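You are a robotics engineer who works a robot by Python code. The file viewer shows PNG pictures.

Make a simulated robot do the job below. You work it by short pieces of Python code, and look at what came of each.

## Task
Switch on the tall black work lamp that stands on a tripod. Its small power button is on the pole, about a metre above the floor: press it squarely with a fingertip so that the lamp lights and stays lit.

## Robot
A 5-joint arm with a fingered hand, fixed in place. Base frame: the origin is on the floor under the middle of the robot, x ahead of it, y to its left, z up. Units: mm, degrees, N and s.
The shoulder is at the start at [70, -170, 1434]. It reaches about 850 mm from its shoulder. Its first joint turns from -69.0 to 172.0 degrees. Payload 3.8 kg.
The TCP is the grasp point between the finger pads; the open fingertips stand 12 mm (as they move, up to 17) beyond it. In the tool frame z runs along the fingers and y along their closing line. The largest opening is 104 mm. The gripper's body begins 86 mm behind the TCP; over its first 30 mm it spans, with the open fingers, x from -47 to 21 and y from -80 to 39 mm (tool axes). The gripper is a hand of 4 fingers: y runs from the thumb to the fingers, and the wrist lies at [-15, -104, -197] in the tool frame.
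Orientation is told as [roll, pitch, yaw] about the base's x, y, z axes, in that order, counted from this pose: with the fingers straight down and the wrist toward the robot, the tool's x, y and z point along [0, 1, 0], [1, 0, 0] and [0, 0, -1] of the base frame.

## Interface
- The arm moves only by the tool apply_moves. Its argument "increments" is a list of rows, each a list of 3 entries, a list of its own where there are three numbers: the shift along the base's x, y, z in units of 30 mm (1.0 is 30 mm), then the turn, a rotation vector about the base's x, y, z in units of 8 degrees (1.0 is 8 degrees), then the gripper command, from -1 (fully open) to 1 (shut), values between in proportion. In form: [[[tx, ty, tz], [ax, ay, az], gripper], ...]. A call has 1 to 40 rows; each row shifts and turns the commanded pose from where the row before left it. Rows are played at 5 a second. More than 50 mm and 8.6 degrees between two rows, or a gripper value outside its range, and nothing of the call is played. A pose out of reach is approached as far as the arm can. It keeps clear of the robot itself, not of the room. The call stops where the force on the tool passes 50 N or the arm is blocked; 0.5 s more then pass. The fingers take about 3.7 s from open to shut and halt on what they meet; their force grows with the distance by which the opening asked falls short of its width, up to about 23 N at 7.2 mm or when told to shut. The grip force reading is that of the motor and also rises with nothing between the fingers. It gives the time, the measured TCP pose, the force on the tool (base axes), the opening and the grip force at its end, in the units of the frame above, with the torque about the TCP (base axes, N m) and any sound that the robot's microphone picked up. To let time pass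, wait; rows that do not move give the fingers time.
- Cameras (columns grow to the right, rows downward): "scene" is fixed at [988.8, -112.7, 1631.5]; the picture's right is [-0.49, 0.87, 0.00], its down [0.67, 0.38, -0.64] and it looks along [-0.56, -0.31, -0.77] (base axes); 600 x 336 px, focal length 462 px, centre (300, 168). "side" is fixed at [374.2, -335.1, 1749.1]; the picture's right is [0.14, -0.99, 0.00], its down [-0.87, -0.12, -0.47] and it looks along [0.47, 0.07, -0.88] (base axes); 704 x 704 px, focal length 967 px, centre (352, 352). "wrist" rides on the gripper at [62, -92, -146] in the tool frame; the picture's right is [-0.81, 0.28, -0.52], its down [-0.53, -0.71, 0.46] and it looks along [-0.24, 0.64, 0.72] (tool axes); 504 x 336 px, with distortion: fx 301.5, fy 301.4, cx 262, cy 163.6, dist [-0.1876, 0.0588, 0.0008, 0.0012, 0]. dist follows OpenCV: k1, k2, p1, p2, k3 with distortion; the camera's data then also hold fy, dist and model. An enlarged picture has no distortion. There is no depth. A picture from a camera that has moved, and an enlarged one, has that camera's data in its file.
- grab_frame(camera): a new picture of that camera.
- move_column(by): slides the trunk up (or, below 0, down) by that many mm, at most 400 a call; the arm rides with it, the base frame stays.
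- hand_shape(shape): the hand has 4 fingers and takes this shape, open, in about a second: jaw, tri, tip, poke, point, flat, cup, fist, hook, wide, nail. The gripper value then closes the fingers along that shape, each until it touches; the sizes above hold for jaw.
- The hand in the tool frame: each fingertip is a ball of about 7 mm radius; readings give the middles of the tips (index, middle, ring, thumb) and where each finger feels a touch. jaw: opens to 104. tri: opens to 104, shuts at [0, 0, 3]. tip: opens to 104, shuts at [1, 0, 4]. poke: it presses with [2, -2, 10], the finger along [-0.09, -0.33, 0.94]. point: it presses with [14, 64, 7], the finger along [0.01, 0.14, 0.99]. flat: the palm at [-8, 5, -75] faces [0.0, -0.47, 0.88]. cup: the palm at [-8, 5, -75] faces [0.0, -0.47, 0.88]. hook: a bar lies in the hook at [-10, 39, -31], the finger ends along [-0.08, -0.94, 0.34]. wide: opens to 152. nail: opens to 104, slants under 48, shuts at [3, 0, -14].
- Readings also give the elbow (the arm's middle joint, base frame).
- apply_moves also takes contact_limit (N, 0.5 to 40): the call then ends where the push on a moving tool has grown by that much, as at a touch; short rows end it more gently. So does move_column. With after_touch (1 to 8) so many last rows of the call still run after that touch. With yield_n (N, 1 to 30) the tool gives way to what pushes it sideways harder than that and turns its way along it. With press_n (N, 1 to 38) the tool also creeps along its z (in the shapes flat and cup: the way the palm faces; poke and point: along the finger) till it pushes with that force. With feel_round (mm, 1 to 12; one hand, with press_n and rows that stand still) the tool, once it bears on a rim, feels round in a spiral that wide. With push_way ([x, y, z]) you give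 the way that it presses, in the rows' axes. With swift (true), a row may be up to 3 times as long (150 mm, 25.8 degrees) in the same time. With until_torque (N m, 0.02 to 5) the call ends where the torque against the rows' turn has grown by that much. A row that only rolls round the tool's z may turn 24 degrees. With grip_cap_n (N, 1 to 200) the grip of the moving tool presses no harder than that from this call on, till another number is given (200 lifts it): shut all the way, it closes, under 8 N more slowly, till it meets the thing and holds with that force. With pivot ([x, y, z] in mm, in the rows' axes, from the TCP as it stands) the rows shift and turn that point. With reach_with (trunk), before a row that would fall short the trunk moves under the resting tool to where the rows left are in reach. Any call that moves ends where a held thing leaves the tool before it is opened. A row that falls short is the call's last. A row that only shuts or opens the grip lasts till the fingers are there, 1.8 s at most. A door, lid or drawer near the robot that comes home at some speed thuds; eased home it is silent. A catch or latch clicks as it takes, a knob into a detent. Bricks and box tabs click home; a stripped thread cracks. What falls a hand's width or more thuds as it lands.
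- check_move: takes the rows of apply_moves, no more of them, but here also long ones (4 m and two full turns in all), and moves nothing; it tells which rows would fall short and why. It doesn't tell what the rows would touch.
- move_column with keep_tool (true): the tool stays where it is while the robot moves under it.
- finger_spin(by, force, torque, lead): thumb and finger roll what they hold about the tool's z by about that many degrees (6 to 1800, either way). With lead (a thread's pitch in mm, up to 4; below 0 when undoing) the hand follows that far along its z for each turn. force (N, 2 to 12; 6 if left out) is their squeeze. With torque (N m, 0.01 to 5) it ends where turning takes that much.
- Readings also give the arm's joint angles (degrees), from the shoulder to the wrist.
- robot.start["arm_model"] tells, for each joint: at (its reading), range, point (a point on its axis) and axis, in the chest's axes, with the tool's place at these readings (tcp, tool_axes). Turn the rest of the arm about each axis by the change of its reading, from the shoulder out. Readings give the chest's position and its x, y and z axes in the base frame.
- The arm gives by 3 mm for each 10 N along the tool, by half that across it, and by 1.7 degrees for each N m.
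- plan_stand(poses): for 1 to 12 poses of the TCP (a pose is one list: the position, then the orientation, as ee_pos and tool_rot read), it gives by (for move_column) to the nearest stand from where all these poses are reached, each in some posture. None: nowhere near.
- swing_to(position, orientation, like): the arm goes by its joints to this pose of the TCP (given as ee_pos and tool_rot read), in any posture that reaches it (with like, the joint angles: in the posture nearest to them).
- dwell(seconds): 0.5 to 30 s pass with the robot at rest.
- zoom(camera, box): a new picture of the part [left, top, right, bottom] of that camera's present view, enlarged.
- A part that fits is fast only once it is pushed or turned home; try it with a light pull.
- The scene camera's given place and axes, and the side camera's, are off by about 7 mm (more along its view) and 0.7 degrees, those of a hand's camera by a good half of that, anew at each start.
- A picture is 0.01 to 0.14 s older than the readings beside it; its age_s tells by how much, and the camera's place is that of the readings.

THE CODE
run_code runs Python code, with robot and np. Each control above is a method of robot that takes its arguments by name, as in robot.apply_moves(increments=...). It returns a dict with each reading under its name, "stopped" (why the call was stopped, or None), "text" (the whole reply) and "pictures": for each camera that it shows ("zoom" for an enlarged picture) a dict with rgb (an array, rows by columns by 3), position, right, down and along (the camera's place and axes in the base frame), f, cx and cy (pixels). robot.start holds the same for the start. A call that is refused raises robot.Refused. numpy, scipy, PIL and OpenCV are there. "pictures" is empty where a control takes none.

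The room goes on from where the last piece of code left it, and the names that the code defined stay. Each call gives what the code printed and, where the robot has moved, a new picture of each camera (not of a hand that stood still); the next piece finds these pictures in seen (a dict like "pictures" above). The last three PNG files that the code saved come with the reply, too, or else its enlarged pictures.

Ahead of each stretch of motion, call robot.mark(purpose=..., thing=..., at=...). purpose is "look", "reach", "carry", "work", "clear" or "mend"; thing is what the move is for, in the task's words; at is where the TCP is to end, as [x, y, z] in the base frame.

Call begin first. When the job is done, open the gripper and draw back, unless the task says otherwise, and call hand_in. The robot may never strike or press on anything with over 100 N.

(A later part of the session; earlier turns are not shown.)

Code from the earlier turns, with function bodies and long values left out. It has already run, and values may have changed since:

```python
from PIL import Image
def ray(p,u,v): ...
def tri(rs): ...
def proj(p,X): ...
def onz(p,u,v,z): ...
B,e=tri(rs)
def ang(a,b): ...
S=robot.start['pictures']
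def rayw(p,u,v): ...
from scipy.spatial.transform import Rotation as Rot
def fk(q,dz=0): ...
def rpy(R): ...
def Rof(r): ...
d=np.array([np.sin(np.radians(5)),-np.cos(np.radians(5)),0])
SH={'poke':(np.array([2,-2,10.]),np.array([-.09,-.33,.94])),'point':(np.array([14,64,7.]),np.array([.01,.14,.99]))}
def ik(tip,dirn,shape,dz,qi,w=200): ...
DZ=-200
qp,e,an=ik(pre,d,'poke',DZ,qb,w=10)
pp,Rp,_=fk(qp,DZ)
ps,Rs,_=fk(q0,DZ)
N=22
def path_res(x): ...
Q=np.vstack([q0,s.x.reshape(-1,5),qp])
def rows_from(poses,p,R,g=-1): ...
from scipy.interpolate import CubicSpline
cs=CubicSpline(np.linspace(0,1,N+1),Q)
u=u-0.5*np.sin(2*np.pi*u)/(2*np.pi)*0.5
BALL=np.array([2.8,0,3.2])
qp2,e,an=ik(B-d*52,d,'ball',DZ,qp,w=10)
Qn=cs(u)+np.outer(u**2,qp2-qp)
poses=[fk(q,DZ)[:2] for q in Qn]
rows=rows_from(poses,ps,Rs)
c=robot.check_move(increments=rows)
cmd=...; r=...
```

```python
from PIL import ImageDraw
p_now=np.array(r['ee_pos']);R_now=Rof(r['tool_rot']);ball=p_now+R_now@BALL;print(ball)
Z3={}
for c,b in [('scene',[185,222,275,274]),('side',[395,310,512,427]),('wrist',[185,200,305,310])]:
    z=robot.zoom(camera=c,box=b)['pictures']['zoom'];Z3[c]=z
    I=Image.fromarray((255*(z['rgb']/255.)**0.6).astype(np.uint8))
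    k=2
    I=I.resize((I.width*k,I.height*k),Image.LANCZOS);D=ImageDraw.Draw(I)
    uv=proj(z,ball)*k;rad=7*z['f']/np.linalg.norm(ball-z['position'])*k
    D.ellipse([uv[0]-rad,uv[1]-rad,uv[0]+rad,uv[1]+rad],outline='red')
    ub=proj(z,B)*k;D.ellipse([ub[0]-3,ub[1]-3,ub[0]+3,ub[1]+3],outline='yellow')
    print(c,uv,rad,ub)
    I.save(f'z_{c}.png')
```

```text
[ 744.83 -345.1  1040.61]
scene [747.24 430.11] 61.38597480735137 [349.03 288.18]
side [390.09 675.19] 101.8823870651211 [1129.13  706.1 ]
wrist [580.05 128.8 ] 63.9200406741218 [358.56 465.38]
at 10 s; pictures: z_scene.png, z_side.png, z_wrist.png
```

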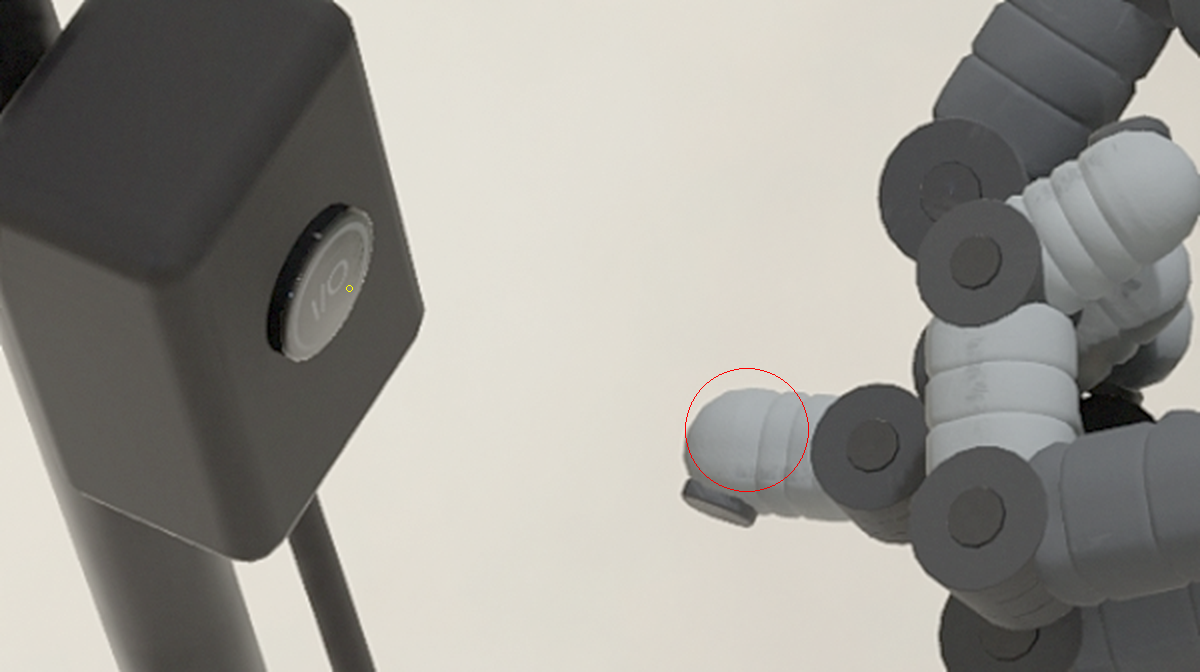

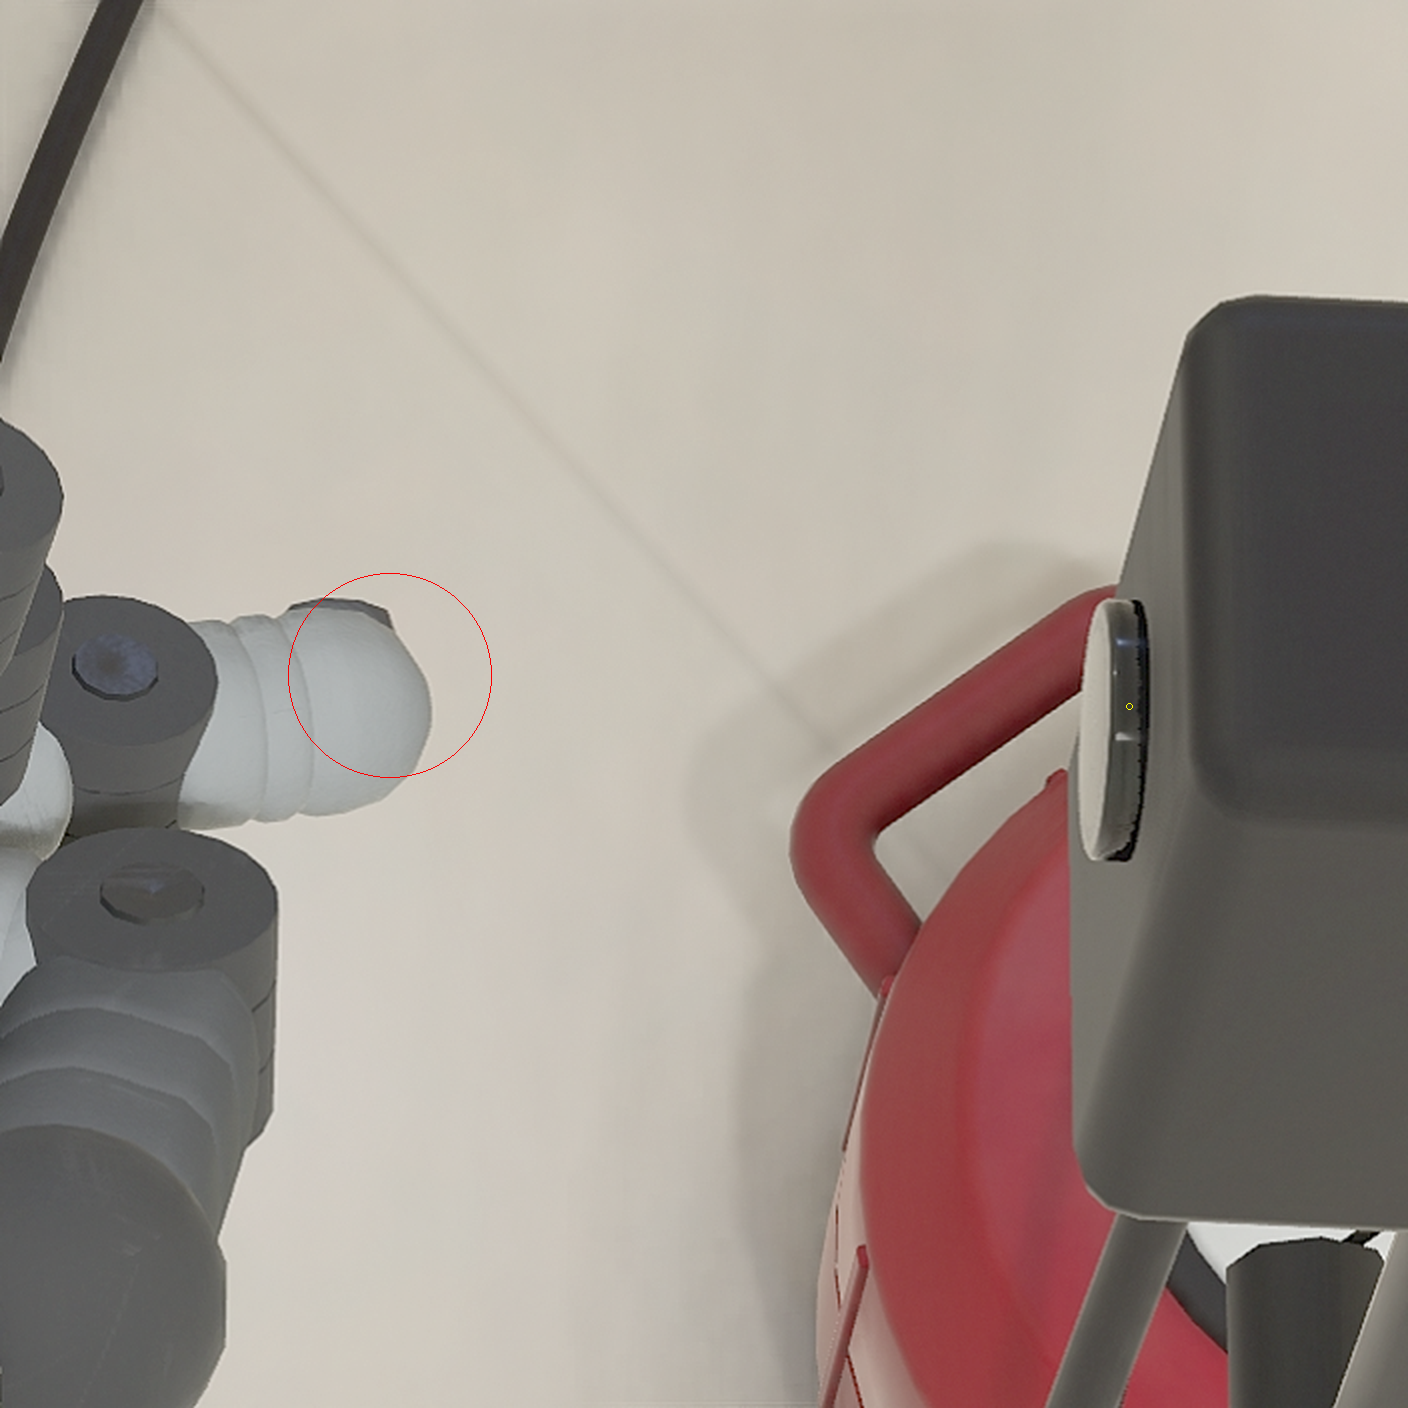

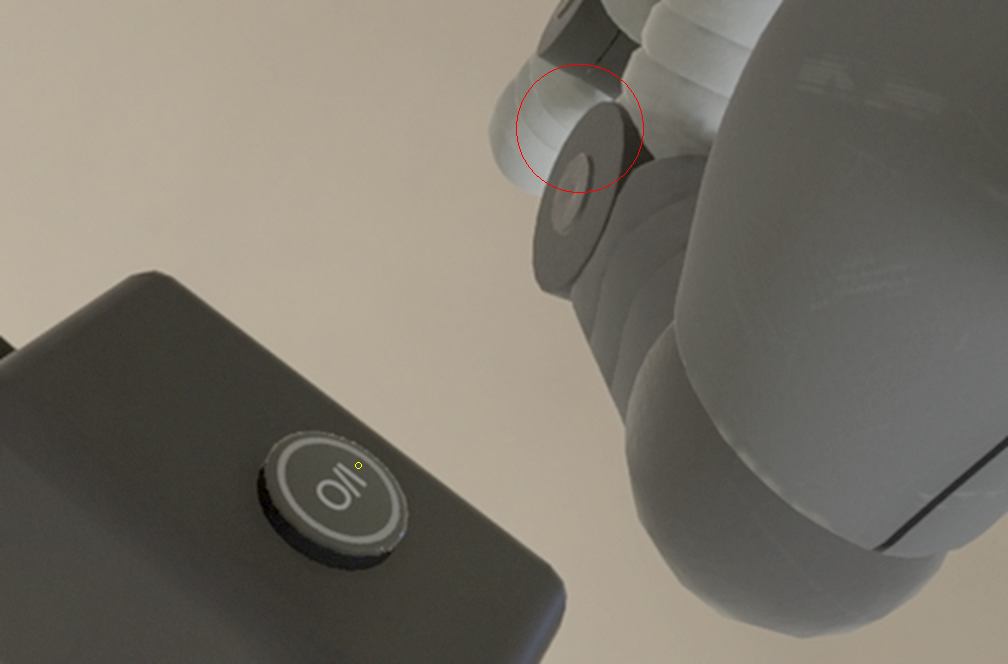

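```python
ob={'scene':((746,451),(329,284)),'side':((330,712),(1097,729)),'wrist':((553,131),(336,494))}
rs=[]
for c,(t,b) in ob.items():
    off=proj(Z3[c],ball)-np.array(t)/2
    rs.append(ray(Z3[c],*(np.array(b)/2+off)))
B2,e=tri(rs);print(B2,e)
for i,j in [(0,1),(0,2),(1,2)]: print(tri([rs[i],rs[j]]))
rel=B2-ball;print('rel',rel,'along',rel@d,'lateral',rel-(rel@d)*d)
ball_cmd=cmd[0]+cmd[1]@BALL
Bc=ball_cmd+rel   # button in commanded/model coordinates
def pose_at(gap):
    q,e,an=ik(Bc-d*(7+gap),d,'ball',DZ,qp2,w=10);return fk(q,DZ)[:2]
rows=rows_from([pose_at(g) for g in [37,27,18,12,8,4,0,-4,-8]],*cmd)
print(np.array([x[0] for x in rows])*30)
print(robot.check_move(increments=rows)['text'])
```

```text
[ 750.52 -397.62 1040.78] [0.5, 0.6, 0.4]
(array([ 750.51, -397.38, 1041.74]), [0.3, 0.3])
(array([ 750.34, -397.94, 1040.57]), [0.3, 0.3])
(array([ 750.8 , -397.48, 1040.45]), [0.4, 0.4])
rel [  5.7  -52.52   0.16] along 52.82166214362302 lateral [1.09 0.1  0.16]
[[ 1.88 -8.7   0.16]
 [ 0.9  -9.93 -0.01]
 [ 0.81 -8.94 -0.01]
 [ 0.54 -5.96 -0.01]
 [ 0.36 -3.97 -0.01]
 [ 0.36 -3.97 -0.01]
 [ 0.36 -3.97 -0.01]
 [ 0.36 -3.97 -0.01]
 [ 0.36 -3.97 -0.01]]
every row is in reach
fingertips at the last pose, as now bent (base frame): [[751.0, -397.0, 1038.0], [728.0, -361.0, 1066.0], [728.0, -357.0, 1084.0], [725.0, -364.0, 1050.0]]
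at 10 s; pictures: scene, wrist, side
```

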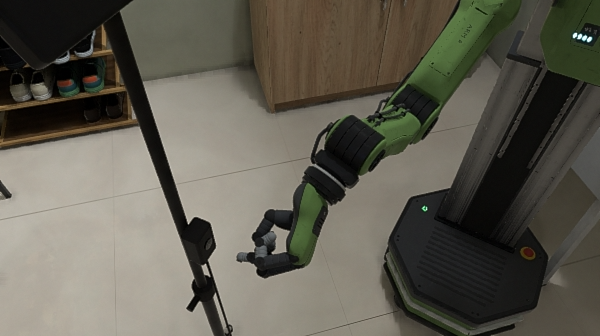

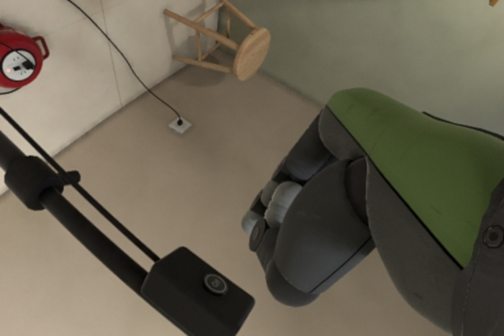

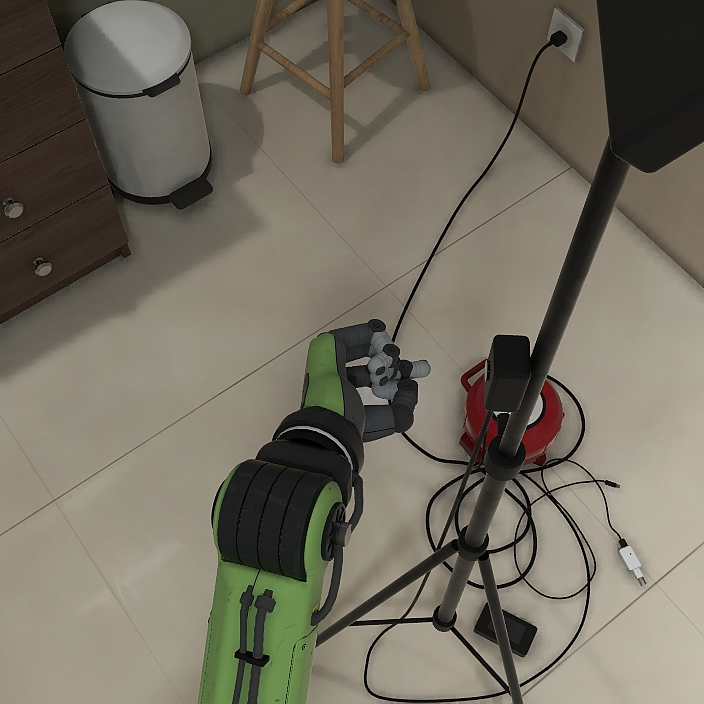

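```python
gaps=[41,36,31,26,21,16,11,7,4,2,0.5,-1,-2,-3,-4]
poses=[pose_at(g) for g in gaps]
robot.mark(purpose='work',thing='power button of the work lamp',at=[float(v) for v in (poses[-1][0]+p_now-cmd[0]).round()])
r=robot.apply_moves(increments=rows_from(poses,*cmd),contact_limit=5);print(r['text'])
def gapnow(r):
    b=np.array(r['ee_pos'])+Rof(r['tool_rot'])@np.array(r['fingertips'][0]);v=B2-b
    return v@d-7,v-(v@d)*d
print(gapnow(r))
def look():
    for c,b in [('scene',[185,222,275,274]),('side',[430,310,547,427])]:
        z=robot.zoom(camera=c,box=b)['pictures']['zoom']
        Image.fromarray((255*(z['rgb']/255.)**0.6).astype(np.uint8)).save(f'z_{c}.png')
look()
```

```text
t: 13.8
ee_pos: [749.8, -390.2, 1041.5]
tool_rot: [-71.1, 17.3, 38.9]
wrist_force: [-0.2, 0.6, -1.2]
wrist_torque: [0.01, 0.01, -0.04]
finger_gap: 0.0
gripper_force: 0.0
shape: poke
fingertips: [[1.7, 1.1, 2.1], [-9.5, -4.7, -47.0], [-25.2, -7.2, -55.0], [6.0, -3.8, -41.2]]
touch: [[0.5, -2.2, 8.0], -, -, -]
joint angles: [45.1, 16.9, 0.0, 75.8, 0.0, -58.1, -80.3]
elbow: [319.6, -268.5, 1022.1]
joints allow a turn about the tool's z of: [0.0, -10.0]
trunk travel left (down, up): [-687.0, 253.0]
chest position: [-0.0, 1.2, 1233.5]
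chest axes: [[1.0, 0.0002, -0.0001], [-0.0002, 1.0, 0.0], [0.0001, 0.0, 1.0]]
heard: click
(np.float64(-0.5295912203248525), array([-1.03, -0.09,  1.79]))
at 14 s; pictures: scene, wrist, side, z_scene.png, z_side.png
```

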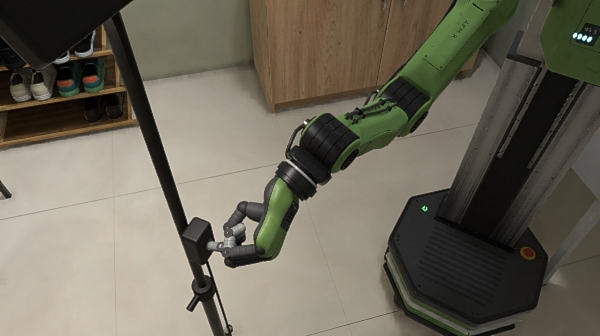

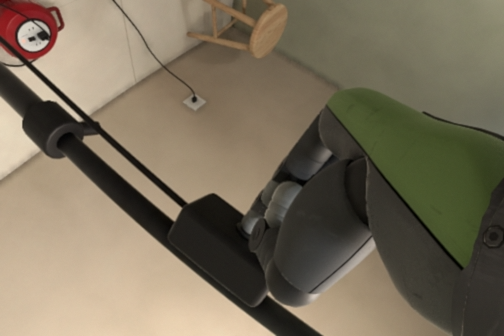

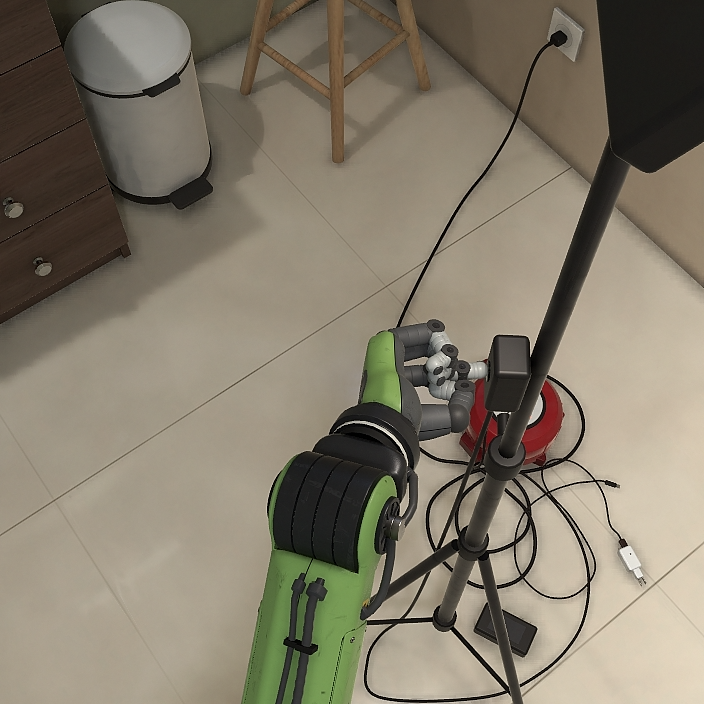

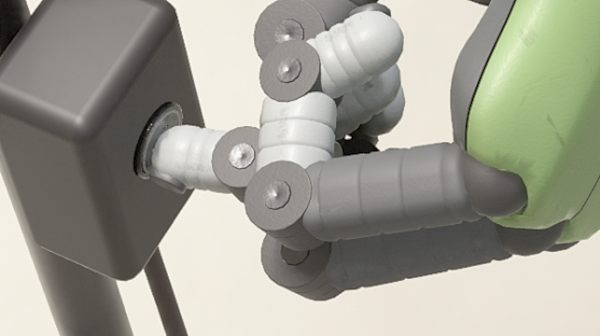

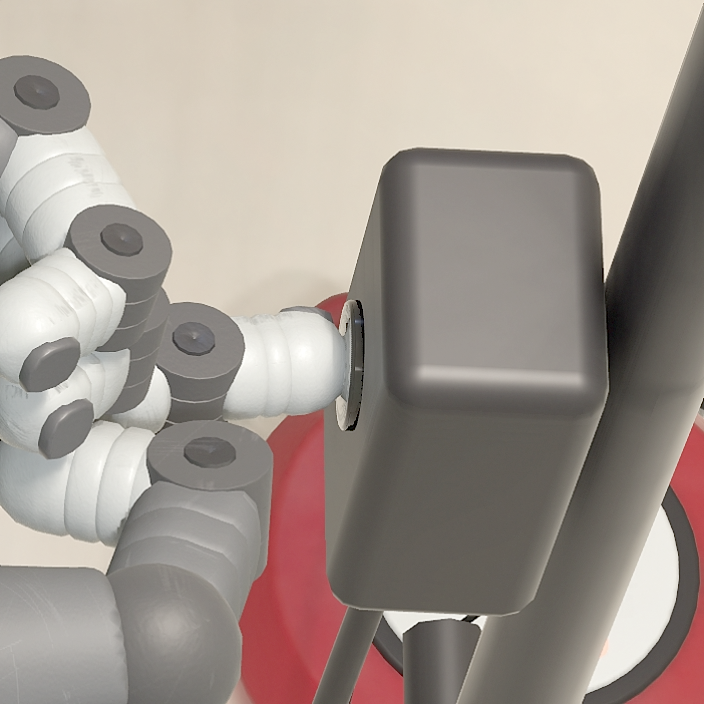

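```python
lit={c:seen[c]['rgb'].copy() for c in ['scene','side']}
cmd=poses[-1]
def pose_back(gap,bx):
    q,e,an=ik(Bc-d*(7+gap)+[-bx,0,0],d,'ball',DZ,qp2,w=10);return fk(q,DZ)[:2]
poses=[pose_back(*g) for g in [(3,0),(15,0),(32,4),(52,14),(72,30),(88,48),(96,60)]]
rows=rows_from(poses,*cmd)
c=robot.check_move(increments=rows);print(c['text'])
if 'every row is in reach' in c['text']:
    robot.mark(purpose='clear',thing='work lamp',at=[float(v) for v in poses[-1][0].round()])
    r=robot.apply_moves(increments=rows);print(r['text'])
    r=robot.dwell(seconds=2);print(r['text'])
look()
for c in lit:
    now=robot.grab_frame(camera=c)['pictures'][c]['rgb']
    sl=(slice(340,372),slice(498,525)) if c=='side' else (slice(222,236),slice(190,204))
    print(c,'box top off/pressed/now',S[c]['rgb'][sl].mean(),lit[c][sl].mean(),now[sl].mean())
```

```text
every row is in reach
fingertips at the last pose, as now bent (base frame): [[683.0, -293.0, 1039.0], [656.0, -262.0, 1069.0], [656.0, -260.0, 1087.0], [653.0, -264.0, 1053.0]]
t: 15.6
ee_pos: [681.5, -291.8, 1042.8]
tool_rot: [-67.4, 16.2, 46.2]
wrist_force: [0.5, 0.5, 0.1]
wrist_torque: [0.02, -0.03, 0.02]
finger_gap: 0.0
gripper_force: 0.0
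shape: poke
fingertips: [[1.7, 1.1, 2.1], [-9.5, -4.7, -47.0], [-25.2, -7.2, -55.0], [6.0, -3.8, -41.2]]
joint angles: [34.6, 10.1, 0.0, 101.6, 0.0, -74.4, -80.6]
elbow: [284.7, -227.2, 973.8]
joints allow a turn about the tool's z of: [0.0, -10.0]
trunk travel left (down, up): [-687.0, 253.0]
chest position: [-0.1, 1.2, 1233.6]
chest axes: [[1.0, 0.0, 0.0], [0.0, 1.0, 0.0001], [0.0, -0.0001, 1.0]]
t: 17.6
ee_pos: [681.6, -292.4, 1041.7]
tool_rot: [-67.4, 16.2, 46.2]
wrist_force: [0.1, 0.2, 0.1]
mean force: [0.01, 0.01, -0.01]
wrist_torque: [-0.01, -0.02, 0.01]
finger_gap: 0.0
gripper_force: 0.0
shape: poke
fingertips: [[1.7, 1.1, 2.1], [-9.5, -4.7, -47.0], [-25.2, -7.2, -55.0], [6.0, -3.8, -41.2]]
joint angles: [34.7, 10.1, 0.0, 101.5, 0.0, -74.4, -80.6]
elbow: [283.9, -226.4, 973.9]
trunk travel left (down, up): [-687.0, 253.0]
chest position: [-0.0, 1.1, 1233.5]
chest axes: [[1.0, 0.0, -0.0001], [0.0, 1.0, 0.0002], [0.0001, -0.0002, 1.0]]
scene box top off/pressed/now 16.238095238095237 68.89285714285714 68.99829931972789
side box top off/pressed/now 18.625771604938272 81.16589506172839 81.14197530864197
at 18 s; pictures: scene, wrist, side, z_scene.png, z_side.png
```

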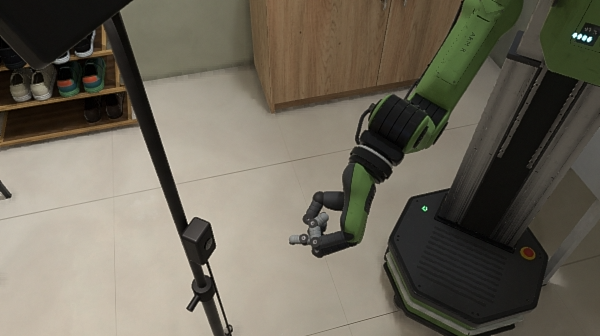

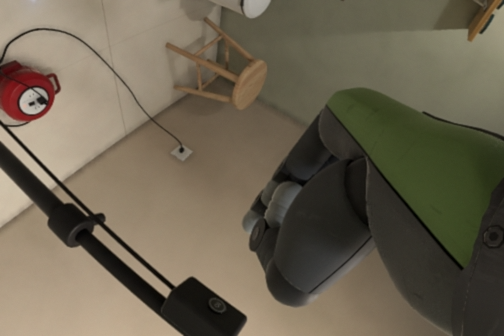

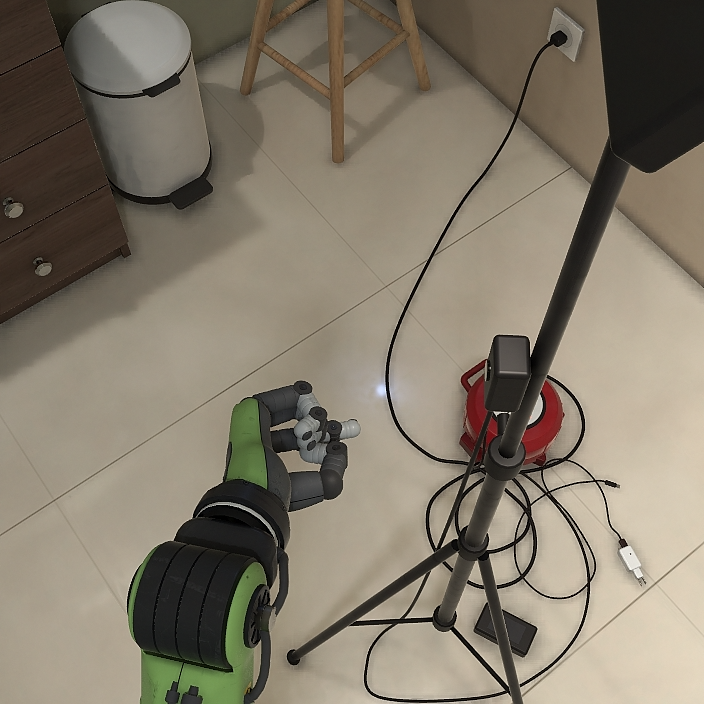

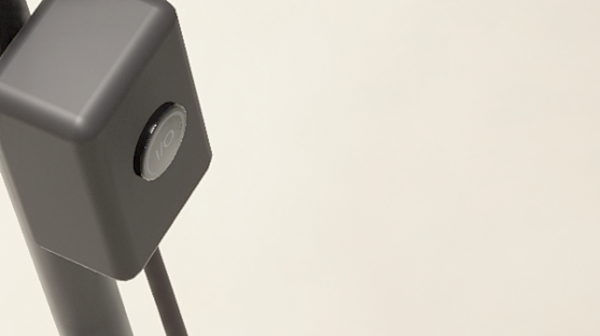

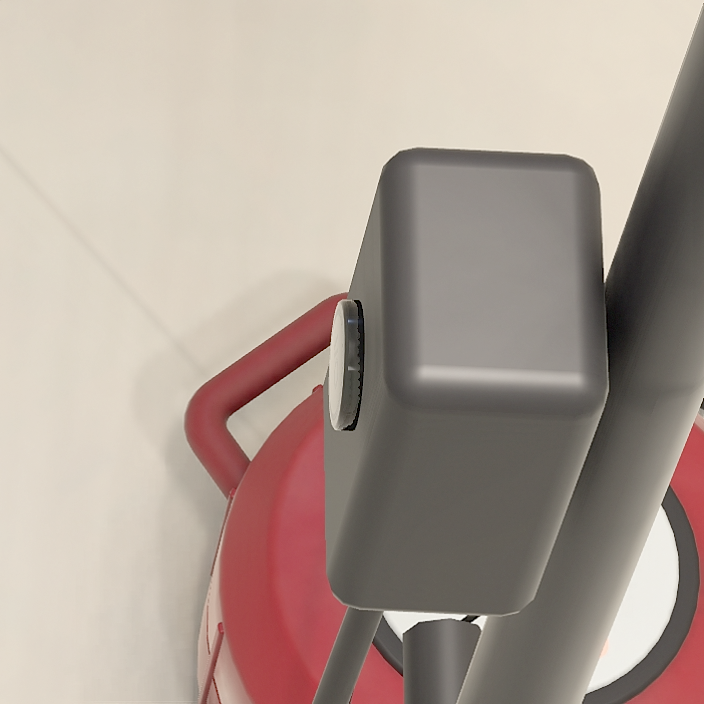

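Request:
hand_in()

```text
Handed in.
```

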